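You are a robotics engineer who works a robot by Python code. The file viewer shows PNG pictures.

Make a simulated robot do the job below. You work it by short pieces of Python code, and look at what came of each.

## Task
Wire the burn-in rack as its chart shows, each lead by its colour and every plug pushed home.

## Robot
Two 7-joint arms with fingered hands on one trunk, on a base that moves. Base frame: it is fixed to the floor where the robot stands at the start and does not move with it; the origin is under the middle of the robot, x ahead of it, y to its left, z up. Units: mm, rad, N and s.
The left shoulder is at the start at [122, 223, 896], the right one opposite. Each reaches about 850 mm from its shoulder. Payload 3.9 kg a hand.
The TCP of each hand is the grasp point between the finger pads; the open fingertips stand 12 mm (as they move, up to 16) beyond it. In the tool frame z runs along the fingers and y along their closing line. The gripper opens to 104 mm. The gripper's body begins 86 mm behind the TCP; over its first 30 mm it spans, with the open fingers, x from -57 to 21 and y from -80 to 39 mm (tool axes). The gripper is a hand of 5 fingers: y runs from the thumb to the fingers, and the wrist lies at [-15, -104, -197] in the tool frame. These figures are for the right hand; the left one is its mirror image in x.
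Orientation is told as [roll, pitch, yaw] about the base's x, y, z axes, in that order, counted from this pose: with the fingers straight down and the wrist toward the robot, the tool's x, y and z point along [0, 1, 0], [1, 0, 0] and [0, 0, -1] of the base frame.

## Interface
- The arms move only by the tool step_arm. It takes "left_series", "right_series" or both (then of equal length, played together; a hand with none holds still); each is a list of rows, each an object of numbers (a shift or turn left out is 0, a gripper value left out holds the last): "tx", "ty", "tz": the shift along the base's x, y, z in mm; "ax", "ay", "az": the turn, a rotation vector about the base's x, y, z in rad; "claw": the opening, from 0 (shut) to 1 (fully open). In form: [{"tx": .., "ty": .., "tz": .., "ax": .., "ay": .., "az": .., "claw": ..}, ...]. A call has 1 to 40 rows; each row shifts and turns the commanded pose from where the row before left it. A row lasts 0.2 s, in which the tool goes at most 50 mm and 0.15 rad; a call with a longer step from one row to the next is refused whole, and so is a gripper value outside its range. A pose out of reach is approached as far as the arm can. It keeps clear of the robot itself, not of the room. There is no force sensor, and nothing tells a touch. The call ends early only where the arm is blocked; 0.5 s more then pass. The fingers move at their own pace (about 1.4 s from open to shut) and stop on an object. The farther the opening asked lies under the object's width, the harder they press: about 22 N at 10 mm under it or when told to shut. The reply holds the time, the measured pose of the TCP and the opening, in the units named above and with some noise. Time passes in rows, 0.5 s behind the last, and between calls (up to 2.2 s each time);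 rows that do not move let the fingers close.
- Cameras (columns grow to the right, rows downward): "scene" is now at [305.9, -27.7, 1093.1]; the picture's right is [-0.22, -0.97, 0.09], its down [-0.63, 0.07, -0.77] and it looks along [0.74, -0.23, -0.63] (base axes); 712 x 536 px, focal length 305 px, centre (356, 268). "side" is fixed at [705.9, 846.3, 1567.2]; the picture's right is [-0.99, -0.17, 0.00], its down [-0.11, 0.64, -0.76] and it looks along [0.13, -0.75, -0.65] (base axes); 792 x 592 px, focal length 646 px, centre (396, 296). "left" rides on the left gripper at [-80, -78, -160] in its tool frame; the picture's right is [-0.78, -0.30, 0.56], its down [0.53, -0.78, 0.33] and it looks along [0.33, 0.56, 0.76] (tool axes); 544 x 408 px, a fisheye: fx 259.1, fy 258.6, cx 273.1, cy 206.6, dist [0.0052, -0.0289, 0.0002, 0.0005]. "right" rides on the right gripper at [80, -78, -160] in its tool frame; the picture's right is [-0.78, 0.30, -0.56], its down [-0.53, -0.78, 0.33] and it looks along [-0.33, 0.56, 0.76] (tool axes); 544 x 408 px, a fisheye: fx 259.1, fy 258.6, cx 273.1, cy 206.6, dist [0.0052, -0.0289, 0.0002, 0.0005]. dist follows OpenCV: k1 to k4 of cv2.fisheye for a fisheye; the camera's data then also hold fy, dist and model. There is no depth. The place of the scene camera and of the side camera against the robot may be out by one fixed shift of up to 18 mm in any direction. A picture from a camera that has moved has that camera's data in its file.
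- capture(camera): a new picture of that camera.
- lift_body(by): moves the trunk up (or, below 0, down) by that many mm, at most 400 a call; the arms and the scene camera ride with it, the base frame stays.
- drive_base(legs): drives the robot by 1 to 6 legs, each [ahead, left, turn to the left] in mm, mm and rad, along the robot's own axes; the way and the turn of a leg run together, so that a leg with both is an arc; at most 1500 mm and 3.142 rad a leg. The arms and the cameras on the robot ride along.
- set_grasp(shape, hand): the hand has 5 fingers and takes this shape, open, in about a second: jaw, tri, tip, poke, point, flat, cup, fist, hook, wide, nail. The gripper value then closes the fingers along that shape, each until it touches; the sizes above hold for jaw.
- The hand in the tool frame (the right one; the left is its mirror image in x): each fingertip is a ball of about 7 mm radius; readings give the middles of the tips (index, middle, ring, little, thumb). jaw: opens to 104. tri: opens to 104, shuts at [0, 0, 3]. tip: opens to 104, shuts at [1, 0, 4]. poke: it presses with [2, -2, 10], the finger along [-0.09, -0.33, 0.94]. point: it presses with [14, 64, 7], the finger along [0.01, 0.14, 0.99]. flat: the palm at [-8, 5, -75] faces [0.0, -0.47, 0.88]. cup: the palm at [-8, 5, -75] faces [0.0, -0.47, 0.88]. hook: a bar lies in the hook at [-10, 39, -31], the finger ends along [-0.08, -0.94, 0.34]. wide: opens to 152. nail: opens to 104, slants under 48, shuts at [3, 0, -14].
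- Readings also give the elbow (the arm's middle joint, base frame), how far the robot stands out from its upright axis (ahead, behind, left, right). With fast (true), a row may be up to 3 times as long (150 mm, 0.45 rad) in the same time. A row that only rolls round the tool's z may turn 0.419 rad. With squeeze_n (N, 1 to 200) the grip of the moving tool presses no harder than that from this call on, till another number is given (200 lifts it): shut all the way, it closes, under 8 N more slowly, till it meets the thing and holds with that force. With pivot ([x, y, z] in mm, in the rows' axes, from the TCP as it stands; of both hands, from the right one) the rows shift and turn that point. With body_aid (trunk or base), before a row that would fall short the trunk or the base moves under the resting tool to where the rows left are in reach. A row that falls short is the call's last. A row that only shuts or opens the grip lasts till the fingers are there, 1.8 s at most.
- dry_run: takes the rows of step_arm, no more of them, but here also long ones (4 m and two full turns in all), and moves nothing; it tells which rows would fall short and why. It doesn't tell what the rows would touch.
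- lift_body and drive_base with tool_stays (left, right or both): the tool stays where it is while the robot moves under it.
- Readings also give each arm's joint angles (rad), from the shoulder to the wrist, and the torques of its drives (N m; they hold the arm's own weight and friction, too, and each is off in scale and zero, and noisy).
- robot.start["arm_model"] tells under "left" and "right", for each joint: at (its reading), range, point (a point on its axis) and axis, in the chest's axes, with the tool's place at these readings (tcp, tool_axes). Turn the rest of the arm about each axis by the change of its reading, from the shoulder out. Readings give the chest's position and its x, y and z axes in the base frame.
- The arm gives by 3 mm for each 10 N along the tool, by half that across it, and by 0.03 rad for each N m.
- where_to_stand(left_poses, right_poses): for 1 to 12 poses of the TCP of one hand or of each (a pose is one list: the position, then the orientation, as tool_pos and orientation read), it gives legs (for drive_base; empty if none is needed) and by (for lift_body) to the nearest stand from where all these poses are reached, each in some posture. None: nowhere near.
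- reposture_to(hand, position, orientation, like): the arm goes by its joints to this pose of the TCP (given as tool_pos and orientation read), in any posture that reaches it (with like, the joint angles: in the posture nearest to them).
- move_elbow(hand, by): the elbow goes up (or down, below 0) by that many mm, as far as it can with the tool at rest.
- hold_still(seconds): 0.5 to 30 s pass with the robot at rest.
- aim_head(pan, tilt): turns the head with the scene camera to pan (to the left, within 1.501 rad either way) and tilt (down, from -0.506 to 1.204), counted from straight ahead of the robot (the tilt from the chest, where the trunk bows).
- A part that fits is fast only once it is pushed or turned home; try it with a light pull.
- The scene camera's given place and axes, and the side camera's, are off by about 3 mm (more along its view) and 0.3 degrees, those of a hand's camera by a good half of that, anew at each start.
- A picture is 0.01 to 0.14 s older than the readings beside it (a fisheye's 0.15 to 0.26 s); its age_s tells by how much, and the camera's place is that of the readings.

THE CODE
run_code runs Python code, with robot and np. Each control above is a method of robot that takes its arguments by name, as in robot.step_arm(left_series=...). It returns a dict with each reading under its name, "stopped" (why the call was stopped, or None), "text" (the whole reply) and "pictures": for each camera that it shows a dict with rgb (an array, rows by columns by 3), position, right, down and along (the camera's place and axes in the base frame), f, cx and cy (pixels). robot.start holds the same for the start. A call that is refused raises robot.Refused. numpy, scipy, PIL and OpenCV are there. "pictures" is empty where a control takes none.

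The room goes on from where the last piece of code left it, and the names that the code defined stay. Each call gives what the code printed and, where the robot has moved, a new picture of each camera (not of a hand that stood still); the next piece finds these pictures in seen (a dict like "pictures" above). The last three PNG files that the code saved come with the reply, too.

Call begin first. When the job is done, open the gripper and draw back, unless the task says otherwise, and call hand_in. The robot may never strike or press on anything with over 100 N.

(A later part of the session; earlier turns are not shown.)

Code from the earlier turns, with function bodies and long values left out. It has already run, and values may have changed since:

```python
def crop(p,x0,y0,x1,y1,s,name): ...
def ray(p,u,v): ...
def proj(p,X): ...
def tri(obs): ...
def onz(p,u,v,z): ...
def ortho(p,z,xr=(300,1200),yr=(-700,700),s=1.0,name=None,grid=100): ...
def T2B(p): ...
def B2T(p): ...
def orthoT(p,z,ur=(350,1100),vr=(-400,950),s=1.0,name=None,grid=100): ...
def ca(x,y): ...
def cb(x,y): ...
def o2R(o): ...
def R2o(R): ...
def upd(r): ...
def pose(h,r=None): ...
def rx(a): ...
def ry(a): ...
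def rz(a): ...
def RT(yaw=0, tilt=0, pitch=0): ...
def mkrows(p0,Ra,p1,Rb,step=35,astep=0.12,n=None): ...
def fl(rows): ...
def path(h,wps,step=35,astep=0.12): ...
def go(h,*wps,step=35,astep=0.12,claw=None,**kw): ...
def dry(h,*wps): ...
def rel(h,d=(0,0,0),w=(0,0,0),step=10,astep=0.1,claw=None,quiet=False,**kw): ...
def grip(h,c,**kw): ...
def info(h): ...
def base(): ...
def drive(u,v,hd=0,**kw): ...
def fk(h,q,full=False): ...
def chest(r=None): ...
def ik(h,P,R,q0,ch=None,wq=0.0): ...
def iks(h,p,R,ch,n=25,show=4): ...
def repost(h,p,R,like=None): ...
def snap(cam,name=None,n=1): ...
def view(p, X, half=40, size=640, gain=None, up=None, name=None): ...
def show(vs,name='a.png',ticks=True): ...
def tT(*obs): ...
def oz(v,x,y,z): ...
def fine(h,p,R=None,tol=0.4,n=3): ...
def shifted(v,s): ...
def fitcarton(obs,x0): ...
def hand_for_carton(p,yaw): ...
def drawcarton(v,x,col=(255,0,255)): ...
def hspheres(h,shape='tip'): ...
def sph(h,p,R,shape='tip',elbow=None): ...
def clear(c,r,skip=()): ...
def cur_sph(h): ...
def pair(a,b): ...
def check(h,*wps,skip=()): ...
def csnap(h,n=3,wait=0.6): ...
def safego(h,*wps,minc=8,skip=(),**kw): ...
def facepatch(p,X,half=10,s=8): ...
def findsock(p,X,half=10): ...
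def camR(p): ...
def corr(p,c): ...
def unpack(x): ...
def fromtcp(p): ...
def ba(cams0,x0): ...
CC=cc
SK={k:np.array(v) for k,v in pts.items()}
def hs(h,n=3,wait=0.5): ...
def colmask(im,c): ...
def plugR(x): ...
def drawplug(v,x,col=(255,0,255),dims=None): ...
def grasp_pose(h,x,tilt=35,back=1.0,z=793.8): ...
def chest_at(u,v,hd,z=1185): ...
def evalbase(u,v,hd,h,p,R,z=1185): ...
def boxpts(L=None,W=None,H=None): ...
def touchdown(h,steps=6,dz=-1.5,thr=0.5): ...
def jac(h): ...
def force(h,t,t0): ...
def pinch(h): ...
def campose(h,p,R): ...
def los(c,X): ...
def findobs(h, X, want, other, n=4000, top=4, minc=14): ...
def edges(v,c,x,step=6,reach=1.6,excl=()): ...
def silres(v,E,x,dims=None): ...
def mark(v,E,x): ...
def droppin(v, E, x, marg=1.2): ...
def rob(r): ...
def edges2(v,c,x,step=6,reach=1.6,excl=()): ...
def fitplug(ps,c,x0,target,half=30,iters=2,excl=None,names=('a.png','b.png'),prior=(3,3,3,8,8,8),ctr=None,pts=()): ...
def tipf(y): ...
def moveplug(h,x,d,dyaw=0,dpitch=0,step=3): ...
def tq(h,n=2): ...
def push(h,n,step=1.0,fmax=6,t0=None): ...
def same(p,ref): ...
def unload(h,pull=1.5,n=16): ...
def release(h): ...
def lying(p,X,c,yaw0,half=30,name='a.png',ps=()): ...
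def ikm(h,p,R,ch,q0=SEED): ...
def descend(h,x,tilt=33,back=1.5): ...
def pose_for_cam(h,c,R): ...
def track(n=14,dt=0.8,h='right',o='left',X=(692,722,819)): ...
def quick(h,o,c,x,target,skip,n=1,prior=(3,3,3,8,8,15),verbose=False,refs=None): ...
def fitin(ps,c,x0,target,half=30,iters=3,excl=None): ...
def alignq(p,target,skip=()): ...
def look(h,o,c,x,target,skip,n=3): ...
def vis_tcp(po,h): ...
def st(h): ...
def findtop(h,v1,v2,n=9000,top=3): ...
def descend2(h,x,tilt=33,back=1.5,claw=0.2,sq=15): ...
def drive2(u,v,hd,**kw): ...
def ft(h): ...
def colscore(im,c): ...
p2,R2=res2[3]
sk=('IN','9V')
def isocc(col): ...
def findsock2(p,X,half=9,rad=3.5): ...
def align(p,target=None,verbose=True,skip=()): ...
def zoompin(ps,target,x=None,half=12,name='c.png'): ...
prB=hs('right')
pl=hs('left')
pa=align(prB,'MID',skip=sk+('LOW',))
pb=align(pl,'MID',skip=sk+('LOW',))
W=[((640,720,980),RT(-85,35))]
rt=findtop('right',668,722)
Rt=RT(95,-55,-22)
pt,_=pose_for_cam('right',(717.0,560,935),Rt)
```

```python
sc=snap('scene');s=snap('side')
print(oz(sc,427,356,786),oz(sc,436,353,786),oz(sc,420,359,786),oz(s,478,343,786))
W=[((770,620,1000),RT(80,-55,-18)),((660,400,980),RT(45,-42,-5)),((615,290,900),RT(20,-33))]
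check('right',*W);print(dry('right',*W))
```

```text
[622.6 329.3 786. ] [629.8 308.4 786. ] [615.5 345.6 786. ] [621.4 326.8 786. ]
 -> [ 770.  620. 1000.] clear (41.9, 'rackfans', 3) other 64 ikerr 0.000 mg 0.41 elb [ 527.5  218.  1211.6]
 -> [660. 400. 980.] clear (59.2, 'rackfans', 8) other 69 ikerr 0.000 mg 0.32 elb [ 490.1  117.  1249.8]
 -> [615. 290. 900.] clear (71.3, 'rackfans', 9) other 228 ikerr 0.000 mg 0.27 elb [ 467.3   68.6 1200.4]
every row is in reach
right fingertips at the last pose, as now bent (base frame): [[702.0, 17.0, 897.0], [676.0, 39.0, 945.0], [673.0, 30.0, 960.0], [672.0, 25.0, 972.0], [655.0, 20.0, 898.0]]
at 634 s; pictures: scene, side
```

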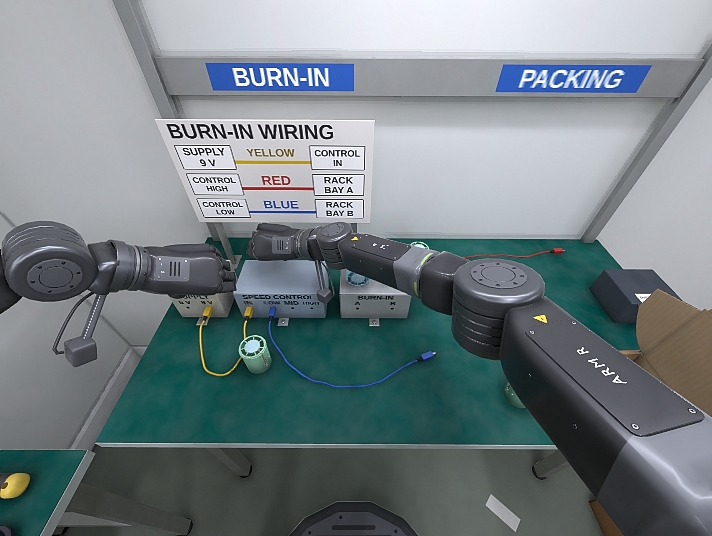

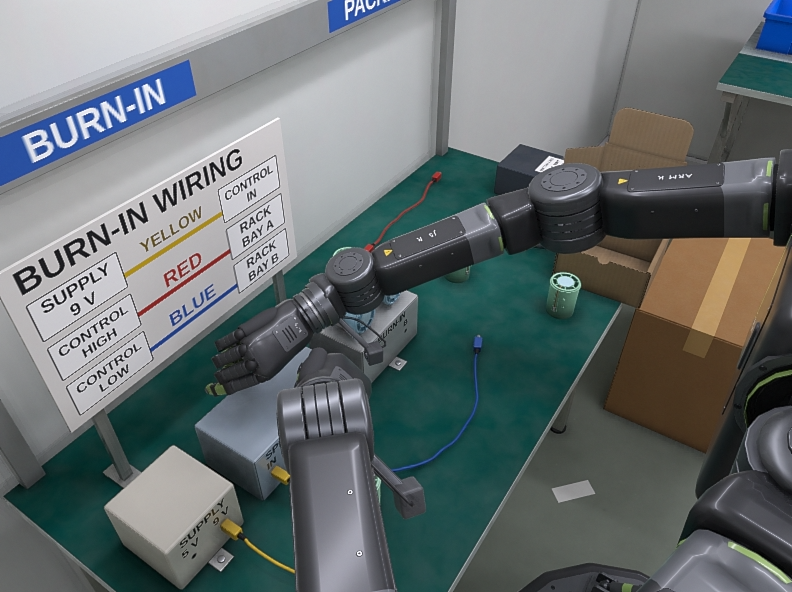

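```python
W=[((790,640,990),RT(84,-55,-20)),((670,420,990),RT(48,-42,-5)),((620,332,850),RT(21,-33))]
check('right',*W);go('right',*W,step=28,astep=0.1)
pr=hs('right');xb=lying(pr,(622,328),'b',-69)
```

```text
-> [790. 640. 990.] clear (41.8, 'rackfans', 4) other 72 ikerr 0.000 mg 0.40 elb [ 530.3  232.4 1189.2]
 -> [670. 420. 990.] clear (57.4, 'rackfans', 8) other 73 ikerr 0.000 mg 0.36 elb [ 492.7  132.3 1268.1]
 -> [620. 332. 850.] clear (59.2, 'rackfans', 9) other 202 ikerr 0.000 mg 0.35 elb [ 498.4  119.6 1173. ]
right T [619.3 331.7 850. ] ypr [ 21.4   0.2 -33.3] open 33.4 q [1.67, 0.47, -2.21, 2.12, 0.52, -1.47, 1.4] elb [ 505.2  123.2 1190.9]
plug [616.  327.1 785.9 -65.8   0.3   0.5] n [99] med res 0.09
at 639 s; pictures: scene, right, side, a.png
```

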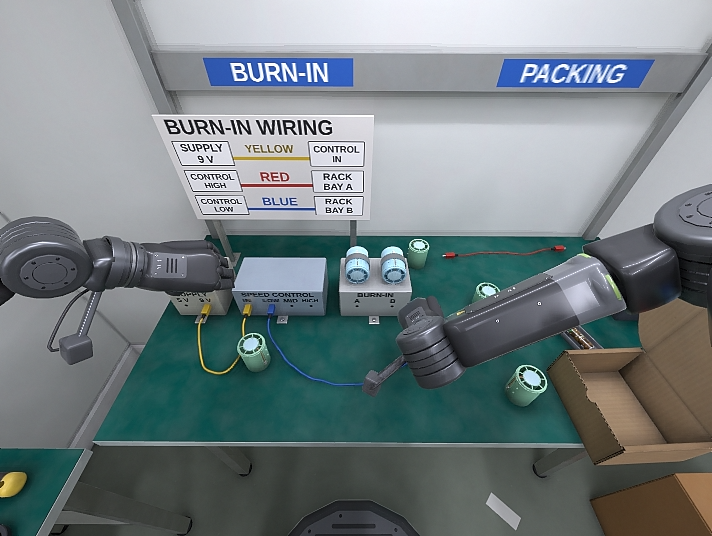

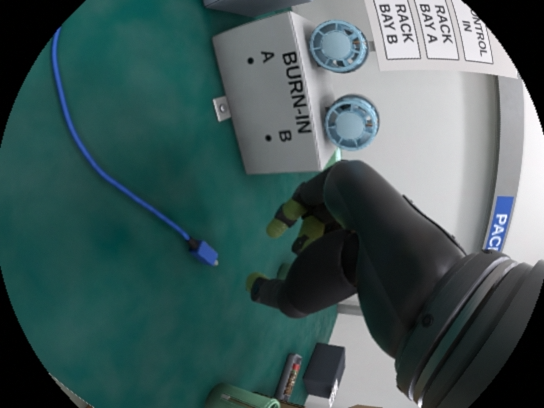

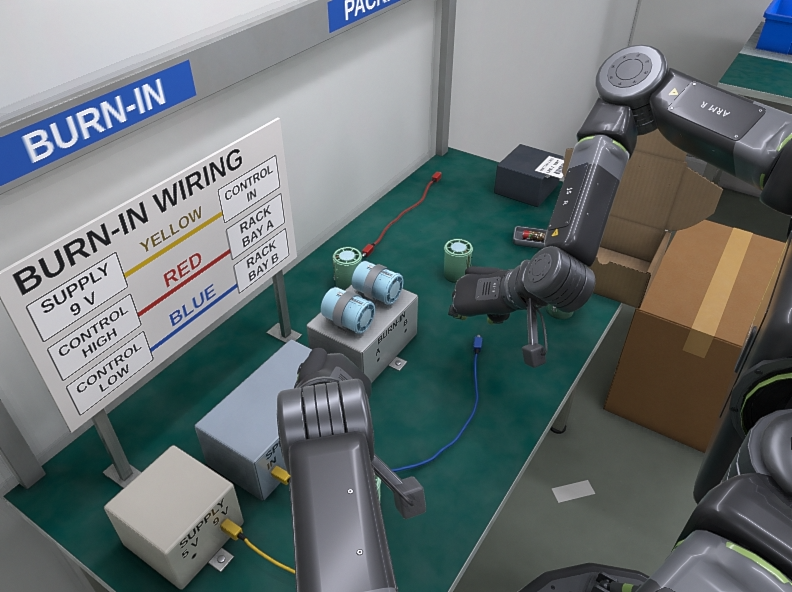

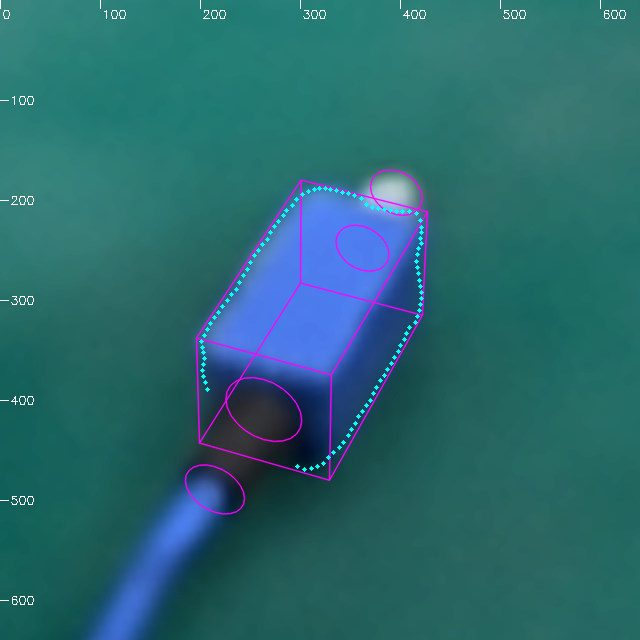

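```python
r=upd(robot.move_elbow(hand='right',by=-50));info('right')
g,Rg=grasp_pose('right',xb,tilt=33,back=1.5);check('right',(g+[0,0,16],Rg),(g,Rg),skip=('table',))
go('right',(g+[0,0,18],Rg),step=12)
pr=hs('right');xb=lying(pr,xb[:2],'b',xb[3])
t0=descend2('right',xb,sq=14)
pr=hs('right');xb2=lying(pr,xb[:2],'b',xb[3])
```

```text
right T [619.1 331.4 850.1] ypr [ 21.4   0.3 -33.2] open 33.4 q [1.48, 0.56, -2.01, 2.1, 0.42, -1.55, 1.23] elb [ 489.2  100.4 1141.1]
 -> [614.9 330.3 809.8] clear (63.4, 'rack', 0) other 238 ikerr 0.000 mg 0.44 elb [ 482.1  103.5 1120.1]
 -> [614.9 330.3 793.8] clear (63.8, 'rack', 0) other 254 ikerr 0.000 mg 0.48 elb [ 481.8  107.  1110.8]
right T [614.7 331.  811.9] ypr [ 24.1   0.2 -32.9] open 33.4 q [1.4, 0.56, -2.06, 2.06, 0.31, -1.48, 1.24] elb [ 484.4  100.  1117.8]
plug [614.1 328.3 785.9 -66.1   0.2   1.4] n [94] med res 0.17
right T [613.8 330.7 805.4] ypr [ 24.   -0.6 -32.8] open 23.5 q [1.38, 0.56, -2.06, 2.05, 0.28, -1.48, 1.26] elb [ 482.3  101.9 1114.7]
right T [612.3 333.6 798.9] ypr [ 24.1   0.2 -33.2] open 19.3 q [1.37, 0.54, -2.07, 2.03, 0.28, -1.48, 1.25] elb [ 483.4  106.7 1111.6]
right T [613.8 329.7 798.3] ypr [ 23.6   0.2 -33.1] open 19.3 q [1.38, 0.54, -2.08, 2.03, 0.29, -1.48, 1.27] elb [ 484.6  102.6 1111.9]
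[612.3 330.2 796.3] [-1.   0.2  0.8]
[612.4 330.3 795.6] [-0.9 -0.1  1.1]
[614.4 329.1 794.3] [-0.6 -0.2  0.7]
[612.8 330.5 792.9] [-0.6  0.3  0.1]
[614.  329.3 792.5] [0.6 0.2 0.1]
[613.6 329.4 792.3] [0.4 0.3 1.6]
goal [613.  331.6 793.8] [0.0, 17.2, 4.1] [0.1, -17.5, 2.9]
plug [614.4 329.3 785.9 -68.6   0.1   0.1] n [62] med res 0.18
at 649 s; pictures: scene, right, side, a.png
```

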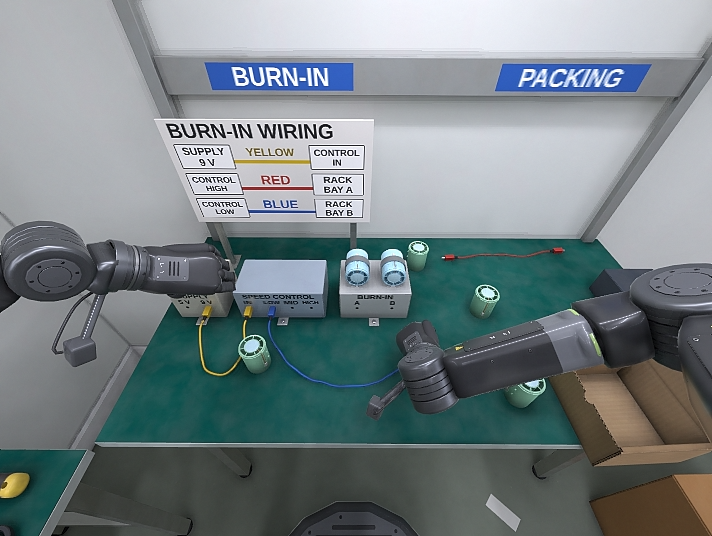

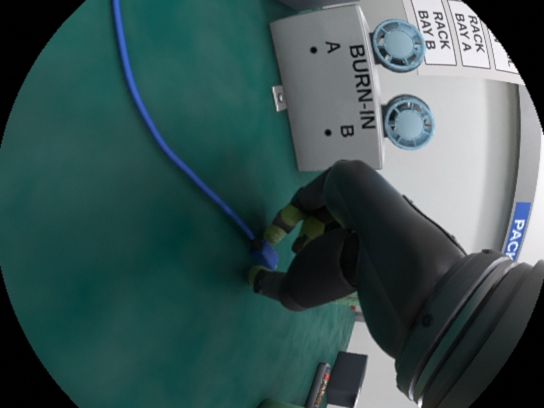

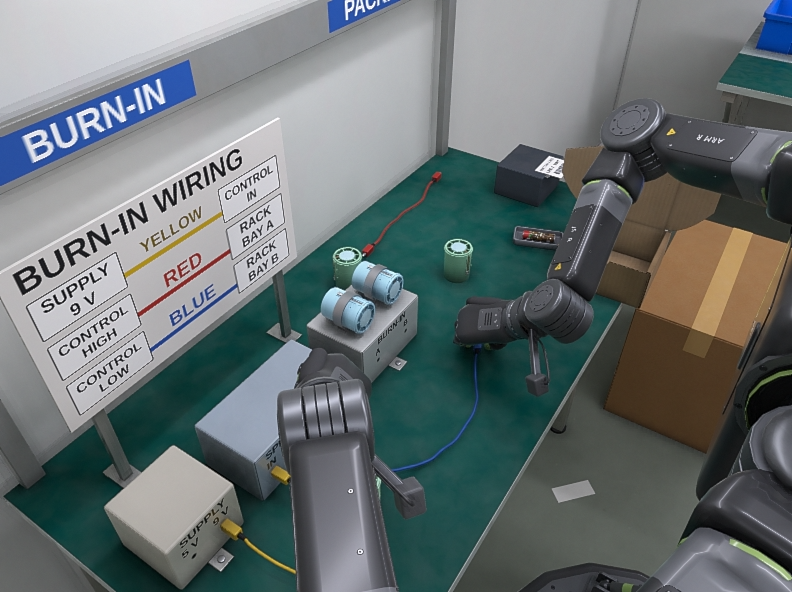

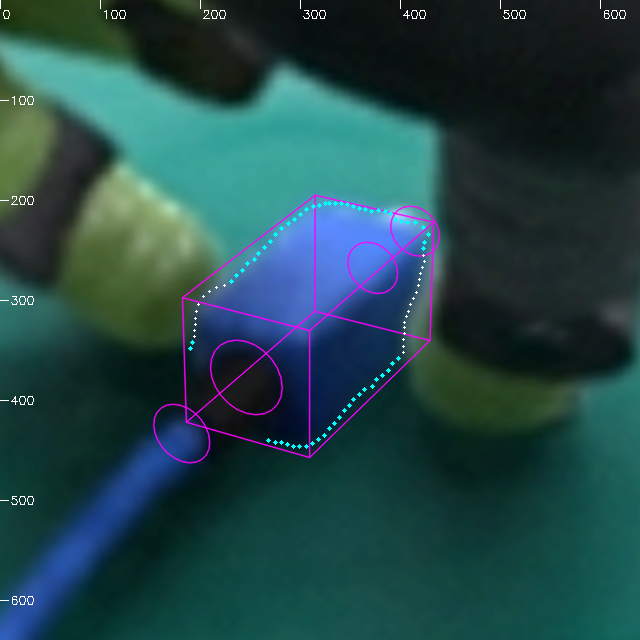

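```python
rel('right',(-0.5,1.4,1.5),quiet=True);rel('right',(-0.5,1.4,0),quiet=True);r=rel('right',(0,0,-1.3));print(force('right',r['right_joint torques'],t0))
r=upd(robot.step_arm(right_series=[{'claw':c} for c in [0.16,0.12,0.06,0.0,0.0]],squeeze_n=14));ft('right')
rel('right',(0,0,20),step=5);ft('right')
pr=hs('right');P,R=pose('right');c=B2T(P+R@np.array([0,-0.3,3.6]))
xh=fitplug([pr],'b',np.r_[c+[0.5,-1.5,-3],-66,0,0],None,prior=(2,2,1.5,8,8,3),iters=3);print(c)
```

```text
right T [612.7 332.4 791.2] ypr [ 23.6   0.2 -33.1] open 18.9 q [1.36, 0.53, -2.08, 2.01, 0.28, -1.48, 1.27] elb [ 483.5  108.7 1108.7]
[ 0.2 -0.1  1.1]
652.2 right open 16.1 [ 1.1 13.6  3. ] [  0.1 -11.9   1.8] dist 25.5
right T [611.9 332.8 811.4] ypr [ 23.7   0.3 -33.1] open 16.0 q [1.4, 0.55, -2.05, 2.06, 0.31, -1.5, 1.25] elb [ 482.5  101.8 1118.8]
653.4 right open 16.0 [ 1.1 13.6  3. ] [  0.1 -11.9   1.8] dist 25.5
plug [614.7 327.1 807.1 -68.3   1.1   0.5] n [40] med res 0.11
[612.5 330.5 808.2]
at 654 s; pictures: scene, right, side, a.png
```

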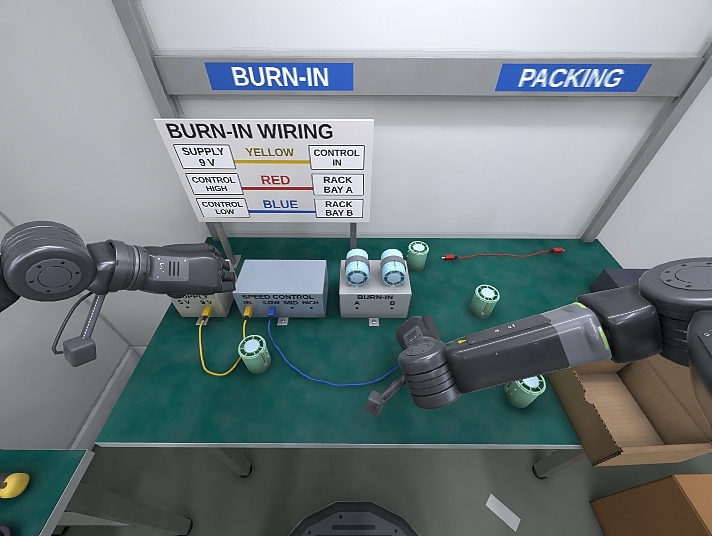

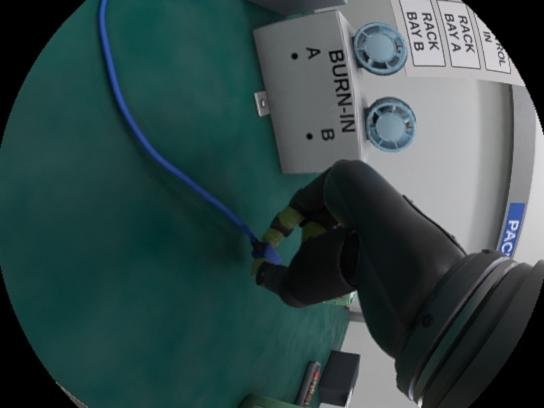

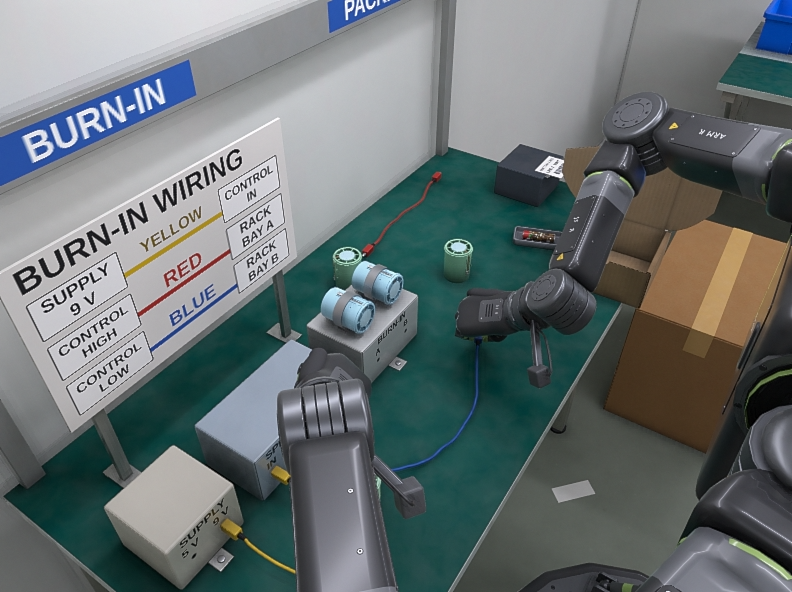

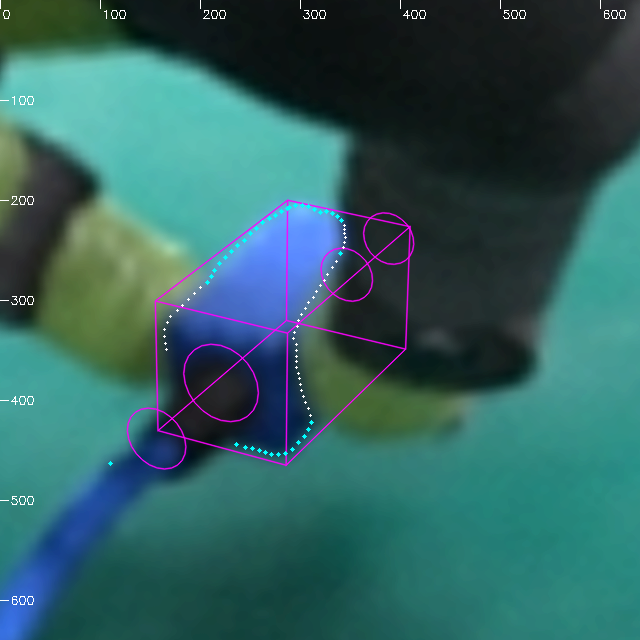

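```python
W=[((640,360,835),RT(55,-33)),((670,392,828),RT(90.5,-33)),((679,395,825),RT(90.5,-33))];check('right',*W)
go('right',*W,step=10,astep=0.07);ft('right')
oth=sph('right',(695,395,824),RT(90,-33))
print('high');rH=findobs('left',SK['B']-[8,0,0],SK['B']+[-32,110,105],oth,n=6000)
print('low');rLo=findobs('left',SK['B']-[8,0,0],SK['B']+[-55,135,20],oth,n=9000)
```

```text
-> [640. 360. 835.] clear (29.6, 'table', 7) other 265 ikerr 0.000 mg 0.40 elb [ 467.8   71.3 1164.5]
 -> [670. 392. 828.] clear (26.3, 'rack', 0) other 259 ikerr 0.000 mg 0.23 elb [ 474.5   80.3 1198.8]
 -> [679. 395. 825.] clear (16.9, 'rack', 0) other 258 ikerr 0.000 mg 0.23 elb [ 478.6   86.5 1196.6]
right T [679.1 396.6 825.5] ypr [ 90.4  -0.2 -32.5] open 16.5 q [1.69, 0.61, -2.33, 1.78, 0.18, -0.17, 0.63] elb [ 480.9   83.8 1198. ]
657.9 right open 16.5 [ 1.1 13.6  3. ] [  1.  -11.2   2.7] dist 24.8
high
[-102.1   70.1  -13.3] p [816.2 367.  953.9] cam [686.  510.6 925.4] uv [451.8  61.2] cl 21.0 oth 54 mg 0.65
[-107.1   75.9   -6.8] p [805.  362.  955.1] cam [675.3 502.9 913.8] uv [447.1  60.7] cl 21.2 oth 39 mg 0.67
[-101.2   66.3  -24.1] p [781.2 348.2 954.6] cam [672.9 509.2 927.2] uv [479.7 131.7] cl 21.3 oth 32 mg 0.65
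[-99.5  65.8  -9.9] p [816.3 378.2 949. ] cam [670.6 508.5 935. ] uv [452.1  78.1] cl 17.0 oth 55 mg 0.67
low
at 658 s; pictures: scene, right, side
```

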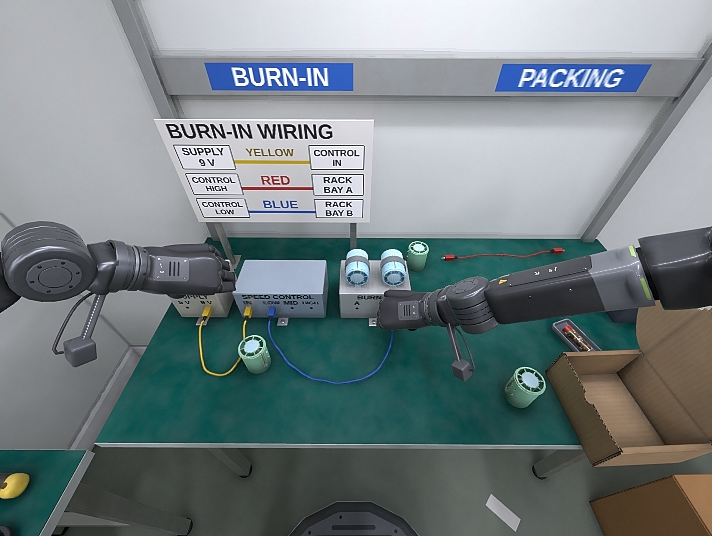

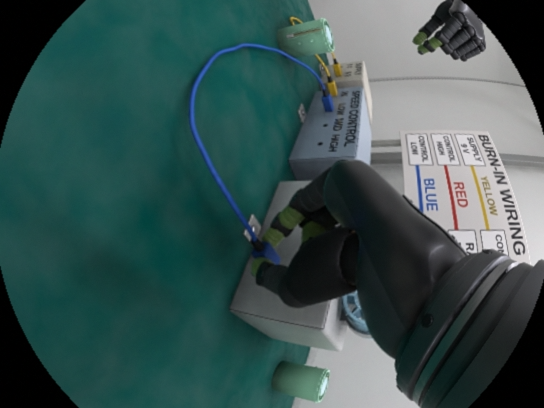

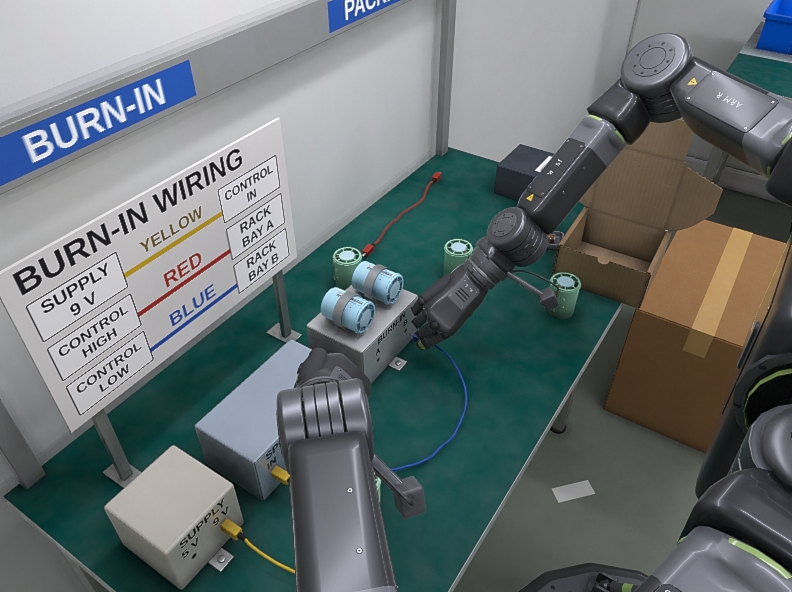

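```python
r=upd(robot.move_elbow(hand='right',by=-60));info('right')
print('low');rLo=findobs('left',SK['B']-[8,0,0],SK['B']+[-70,175,40],oth,n=9000)
pH,RH=rH[0]
W=[((700,600,1030),RT(-92,55,-6)),(pH+[-15,30,45],RH),(pH,RH)];check('left',*W)
go('left',*W,step=22,astep=0.1)
pl=hs('left');pr=corr(snap('right',n=3),CC['right']);ft('right')
sk=('IN','9V','LOW');P,R=pose('right');c=B2T(P+R@np.array([0,-0.3,3.6]))
ps=[align(pl,'B',skip=sk),align(pr,'B',skip=sk)]
x=fitplug(ps,'b',np.r_[c+[3.5,0,-2],0,0,0],'B',prior=(3,3,3,8,8,3),iters=3)
```

```text
right T [679.6 395.7 825.5] ypr [ 90.4  -0.2 -32.5] open 16.5 q [1.46, 0.73, -1.99, 1.79, 0.89, -0.3, -0.26] elb [ 457.7   55.3 1138.3]
low
[-81.7  97.9 -27.5] p [764.1 442.9 966.2] cam [649.7 571.1 872. ] uv [358.4  44.1] cl 16.3 oth 22 mg 0.87
[-101.    99.3  -15.6] p [742.9 427.1 976.8] cam [648.5 566.  875.8] uv [397.4  61. ] cl 26.9 oth 16 mg 0.89
[-93.4  97.3 -19.6] p [758.7 439.6 970.3] cam [652.3 573.6 874.8] uv [373.8  50.3] cl 19.9 oth 25 mg 0.89
[-107.5   98.9   -8. ] p [727.3 439.5 972.7] cam [629.5 574.9 870.4] uv [402.8  79.7] cl 30.7 oth 18 mg 0.88
 -> [ 700.  600. 1030.] clear (128.7, 'rackfans', 7) other 180 ikerr 0.000 mg 0.40 elb [ 386.7  976.6 1164.3]
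 -> [801.2 397.  998.9] clear (60.4, 'rackfans', 4) other 82 ikerr 0.000 mg 0.51 elb [ 516.8  798.6 1185.5]
 -> [816.2 367.  953.9] clear (21.0, 'rackfans', 4) other 56 ikerr 0.000 mg 0.53 elb [ 525.4  755.  1155.9]
left T [816.5 366.2 953.3] ypr [-114.5   -4.4   70.8] open 22.4 q [1.54, 0.22, -2.0, 1.21, 1.12, 0.26, -0.8] elb [ 528.3  759.  1153.5]
665.2 right open 15.6 [ 1.1 13.6  3. ] [  1.  -11.2   2.7] dist 24.8
align [('B', [-2.0, 0.6], 0.95)] shift [-1.6 -1.1  0.1] res 0.1
no sockets
plug [685.4 395.6 819.2  -3.2  -0.3   0.8] n [51, 12] med res 0.25
tip - socket [-8.8, -0.91, -0.19] sd [0.17, 0.44, 0.4] ang sd [1.2 1.  2.5]
at 665 s; pictures: scene, left, side, a.png
```

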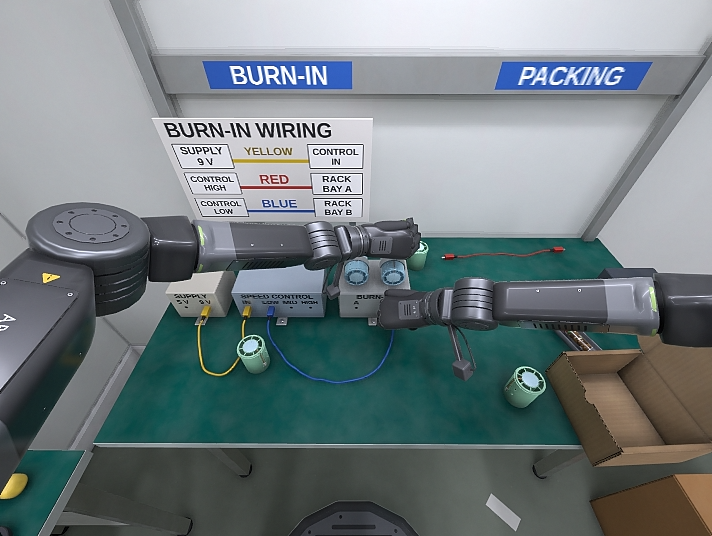

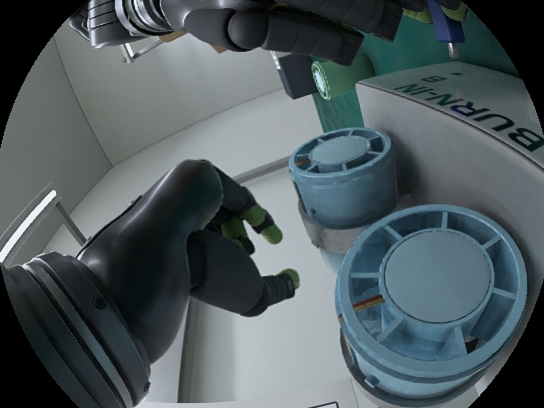

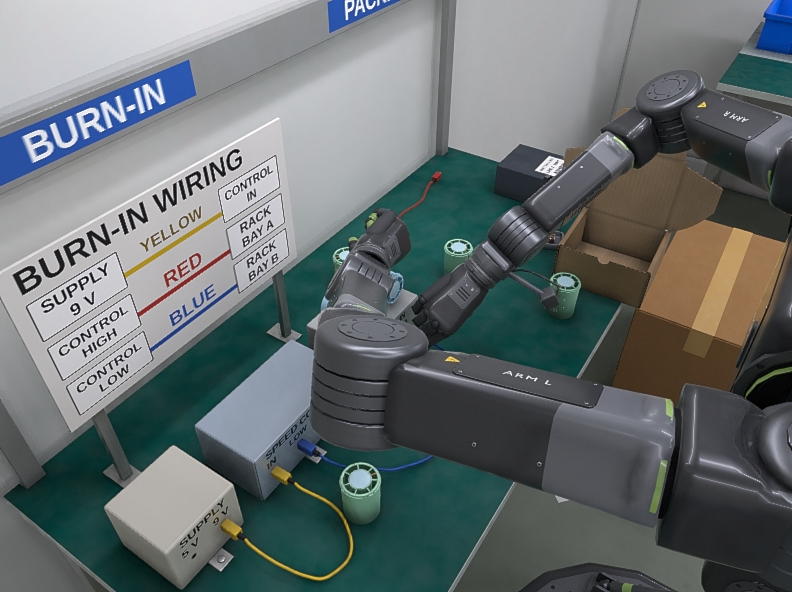

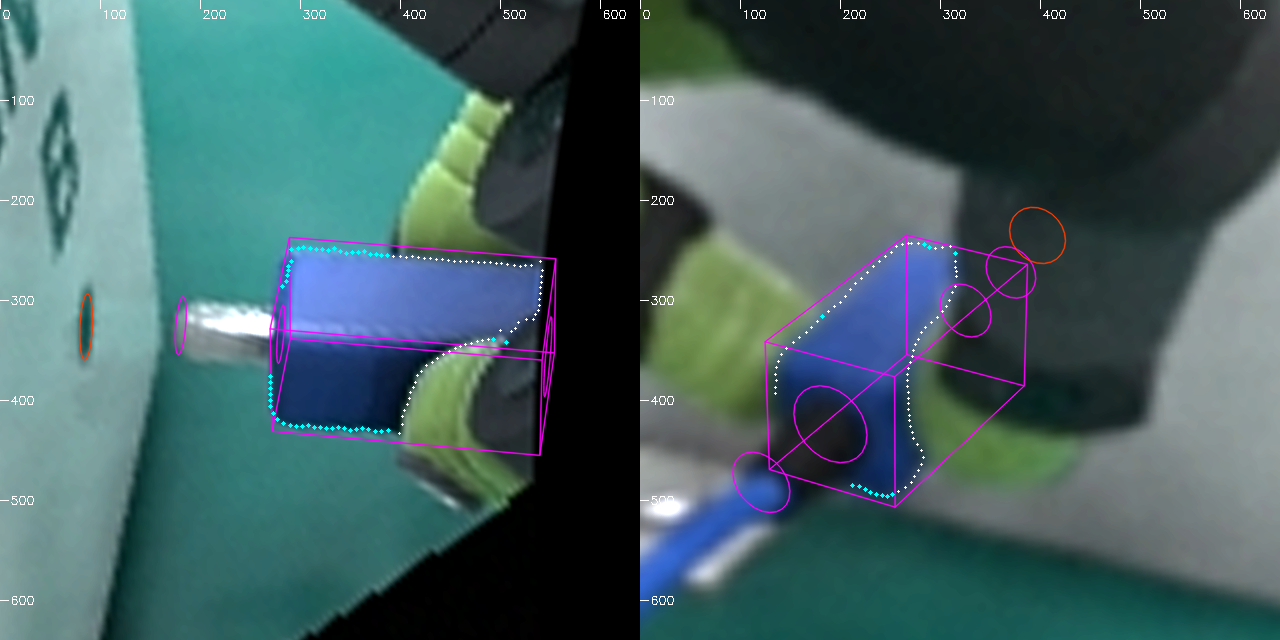

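```python
x=moveplug('right',x,[5.5,0.8,0.2],2.5,0);ft('right')
plH=hs('left');pr=corr(snap('right',n=3),CC['right'])
pL,RL=rLo[2]
W=[(pH+[-10,20,25],RH),(pL+[0,0,20],RL),(pL,RL)];check('left',*W)
go('left',*W,step=15,astep=0.08);plL=hs('left');ft('right')
ps=[align(p,'B',skip=sk) for p in (plH,plL)]
x=fitplug(ps,'b',x,'B',prior=(3,3,3,5,5,2),iters=3)
ws=zoompin(ps,'B')
```

```text
right T [684.6 394.7 825.4] ypr [ 92.8  -0.4 -32.4] open 15.6 q [1.54, 0.7, -2.09, 1.76, 0.99, -0.22, -0.34] elb [ 464.5   61.7 1157.2]
666.5 right open 15.6 [ 1.1 13.6  3. ] [  1.  -11.2   2.7] dist 24.8
 -> [806.2 387.  978.9] clear (30.4, 'rackfans', 4) other 64 ikerr 0.000 mg 0.56 elb [ 520.9  784.8 1171.5]
 -> [758.7 439.6 990.3] clear (39.8, 'rackfans', 6) other 44 ikerr 0.000 mg 0.84 elb [ 444.2  858.8 1022.5]
 -> [758.7 439.6 970.3] clear (19.9, 'rackfans', 6) other 27 ikerr 0.000 mg 0.94 elb [ 442.9  855.2 1017.2]
left T [758.7 439.  971.3] ypr [-113.     2.7   96.8] open 22.4 q [1.03, 0.55, -1.45, 1.56, 0.98, 0.24, -1.58] elb [ 447.7  859.6 1032.4]
670.4 right open 15.6 [ 1.1 13.6  3. ] [  1.  -11.2   2.7] dist 24.8
align [('B', [-1.9, 0.6], 0.93)] shift [-1.5 -1.   0.2] res 0.1
align [('A', [-2.2, -0.5], 0.98), ('B', [-2.6, 0.0], 0.96)] shift [-2.3 -0.1  0.1] res 0.6
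plug [690.7 397.4 820.   -2.2  -0.3   2.2] n [55, 60] med res 0.11
tip - socket [-3.54, 1.25, 0.56] sd [0.13, 0.57, 0.4] ang sd [1.7 1.4 1.1]
at 670 s; pictures: scene, right, left, side, a.png, c.png
```

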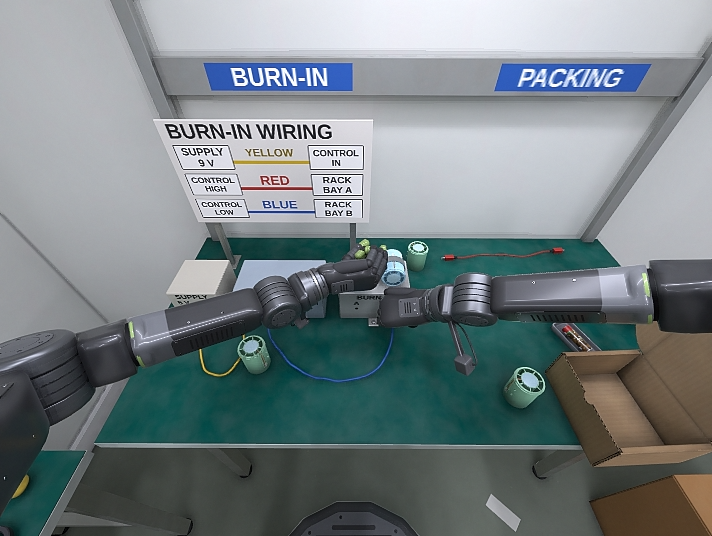

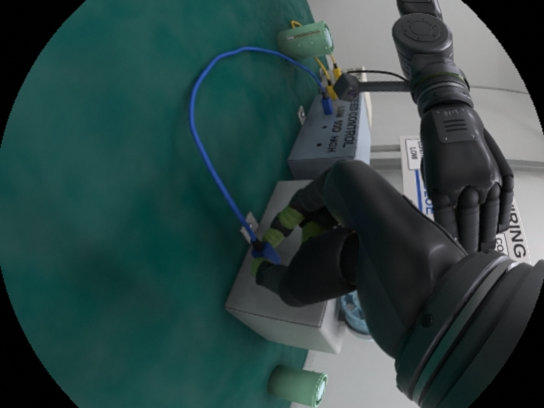

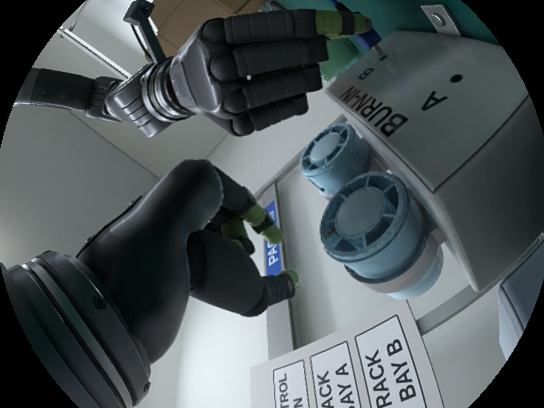

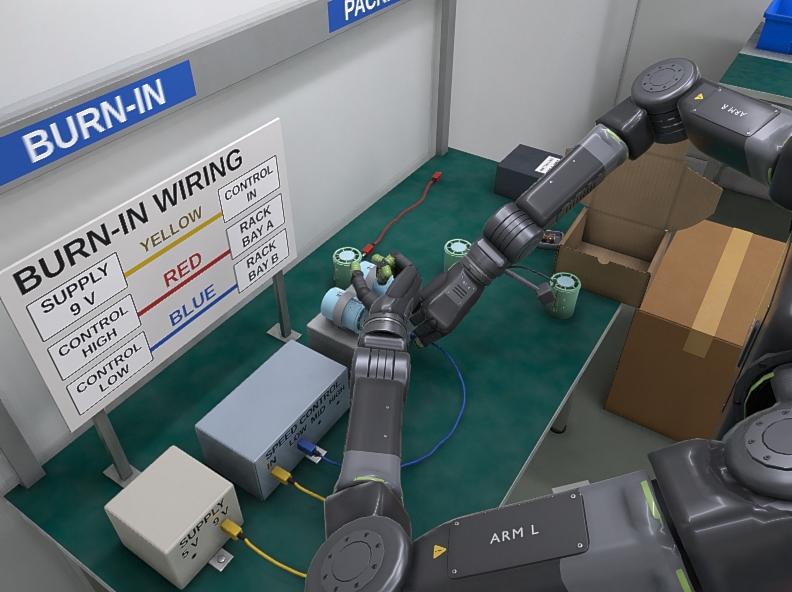

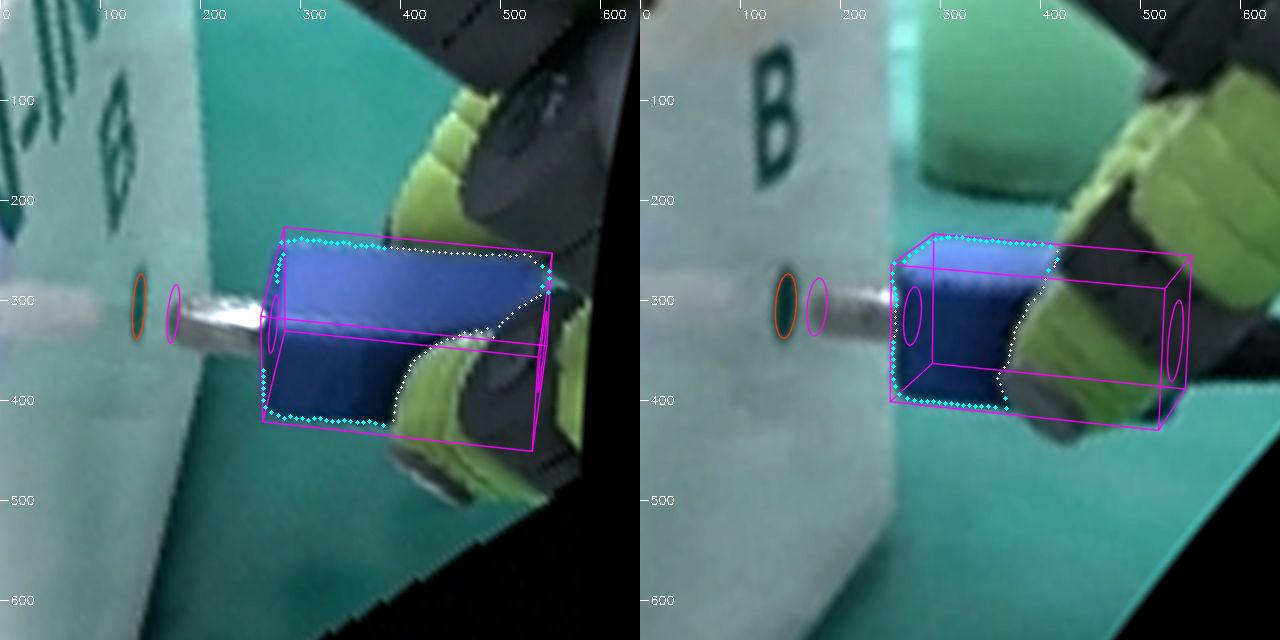

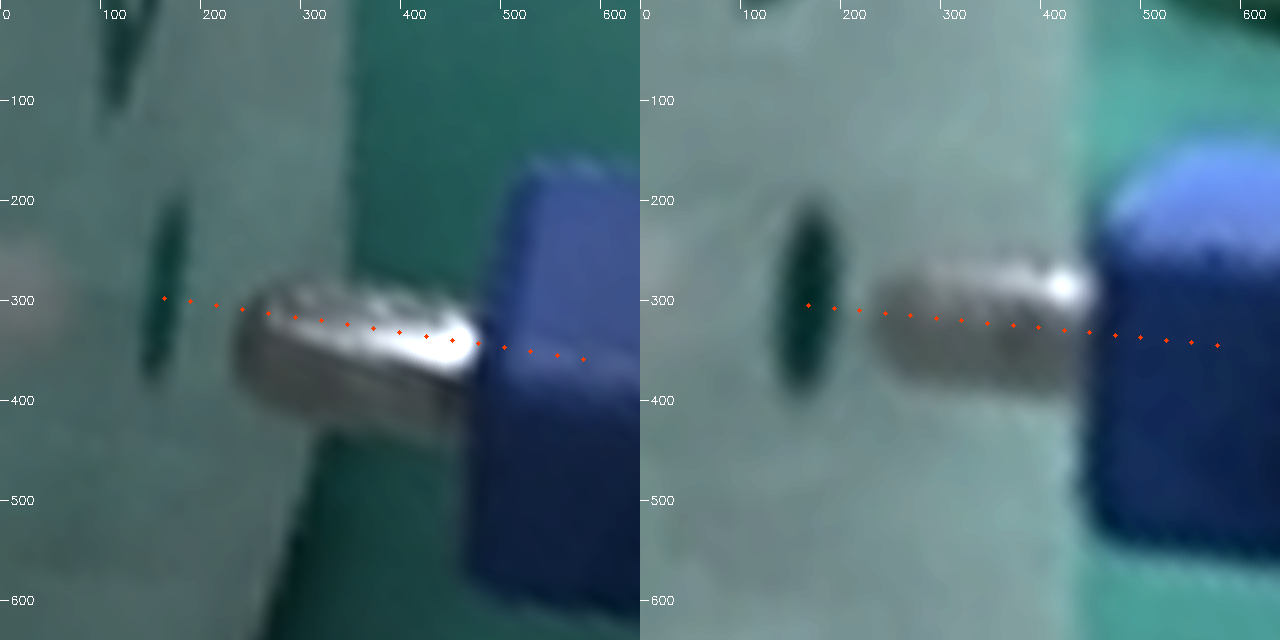

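```python
x=moveplug('right',x,[0.8,-1.9,-0.5],1.0,0);ft('right')
plL=hs('left')
go('left',(pL+[0,0,20],RL),(pH+[-10,20,25],RH),(pH,RH),step=15,astep=0.08);plH=hs('left');ft('right');info('right')
ps=[align(p,'B',skip=sk) for p in (plH,plL)]
x=fitplug(ps,'b',x,'B',prior=(3,3,3,5,5,2),iters=3)
ws=zoompin(ps,'B')
```

```text
right T [685.2 393.5 825.1] ypr [ 93.6  -0.3 -32.9] open 15.6 q [1.56, 0.69, -2.13, 1.75, 1.02, -0.18, -0.36] elb [ 464.1   63.7 1166.6]
671.2 right open 15.6 [ 1.1 13.6  3. ] [  1.  -11.2   2.7] dist 24.8
left T [816.5 368.3 954. ] ypr [-114.8   -4.6   70.6] open 22.4 q [1.54, 0.21, -2.03, 1.2, 1.13, 0.28, -0.79] elb [ 524.1  758.1 1154.8]
674.8 right open 15.6 [ 1.1 13.6  3. ] [  1.  -11.2   2.7] dist 24.8
right T [686.2 391.9 825.3] ypr [ 93.6  -0.3 -32.9] open 15.6 q [1.56, 0.69, -2.12, 1.75, 1.02, -0.18, -0.36] elb [ 467.4   59.1 1162.3]
align [('B', [-1.8, -0.5], 0.96)] shift [-1.6 -0.4 -0.6] res 0.1
align [('A', [-2.2, -0.5], 0.98), ('B', [-2.7, -0.1], 0.96)] shift [-2.3 -0.   0.1] res 0.5
plug [691.7 393.4 819.1  -2.1   0.1   2.3] n [58, 59] med res 0.16
tip - socket [-2.5, -2.7, -0.5] sd [0.14, 0.59, 0.41] ang sd [1.8 1.4 1.1]
at 675 s; pictures: scene, right, left, side, a.png, c.png
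```

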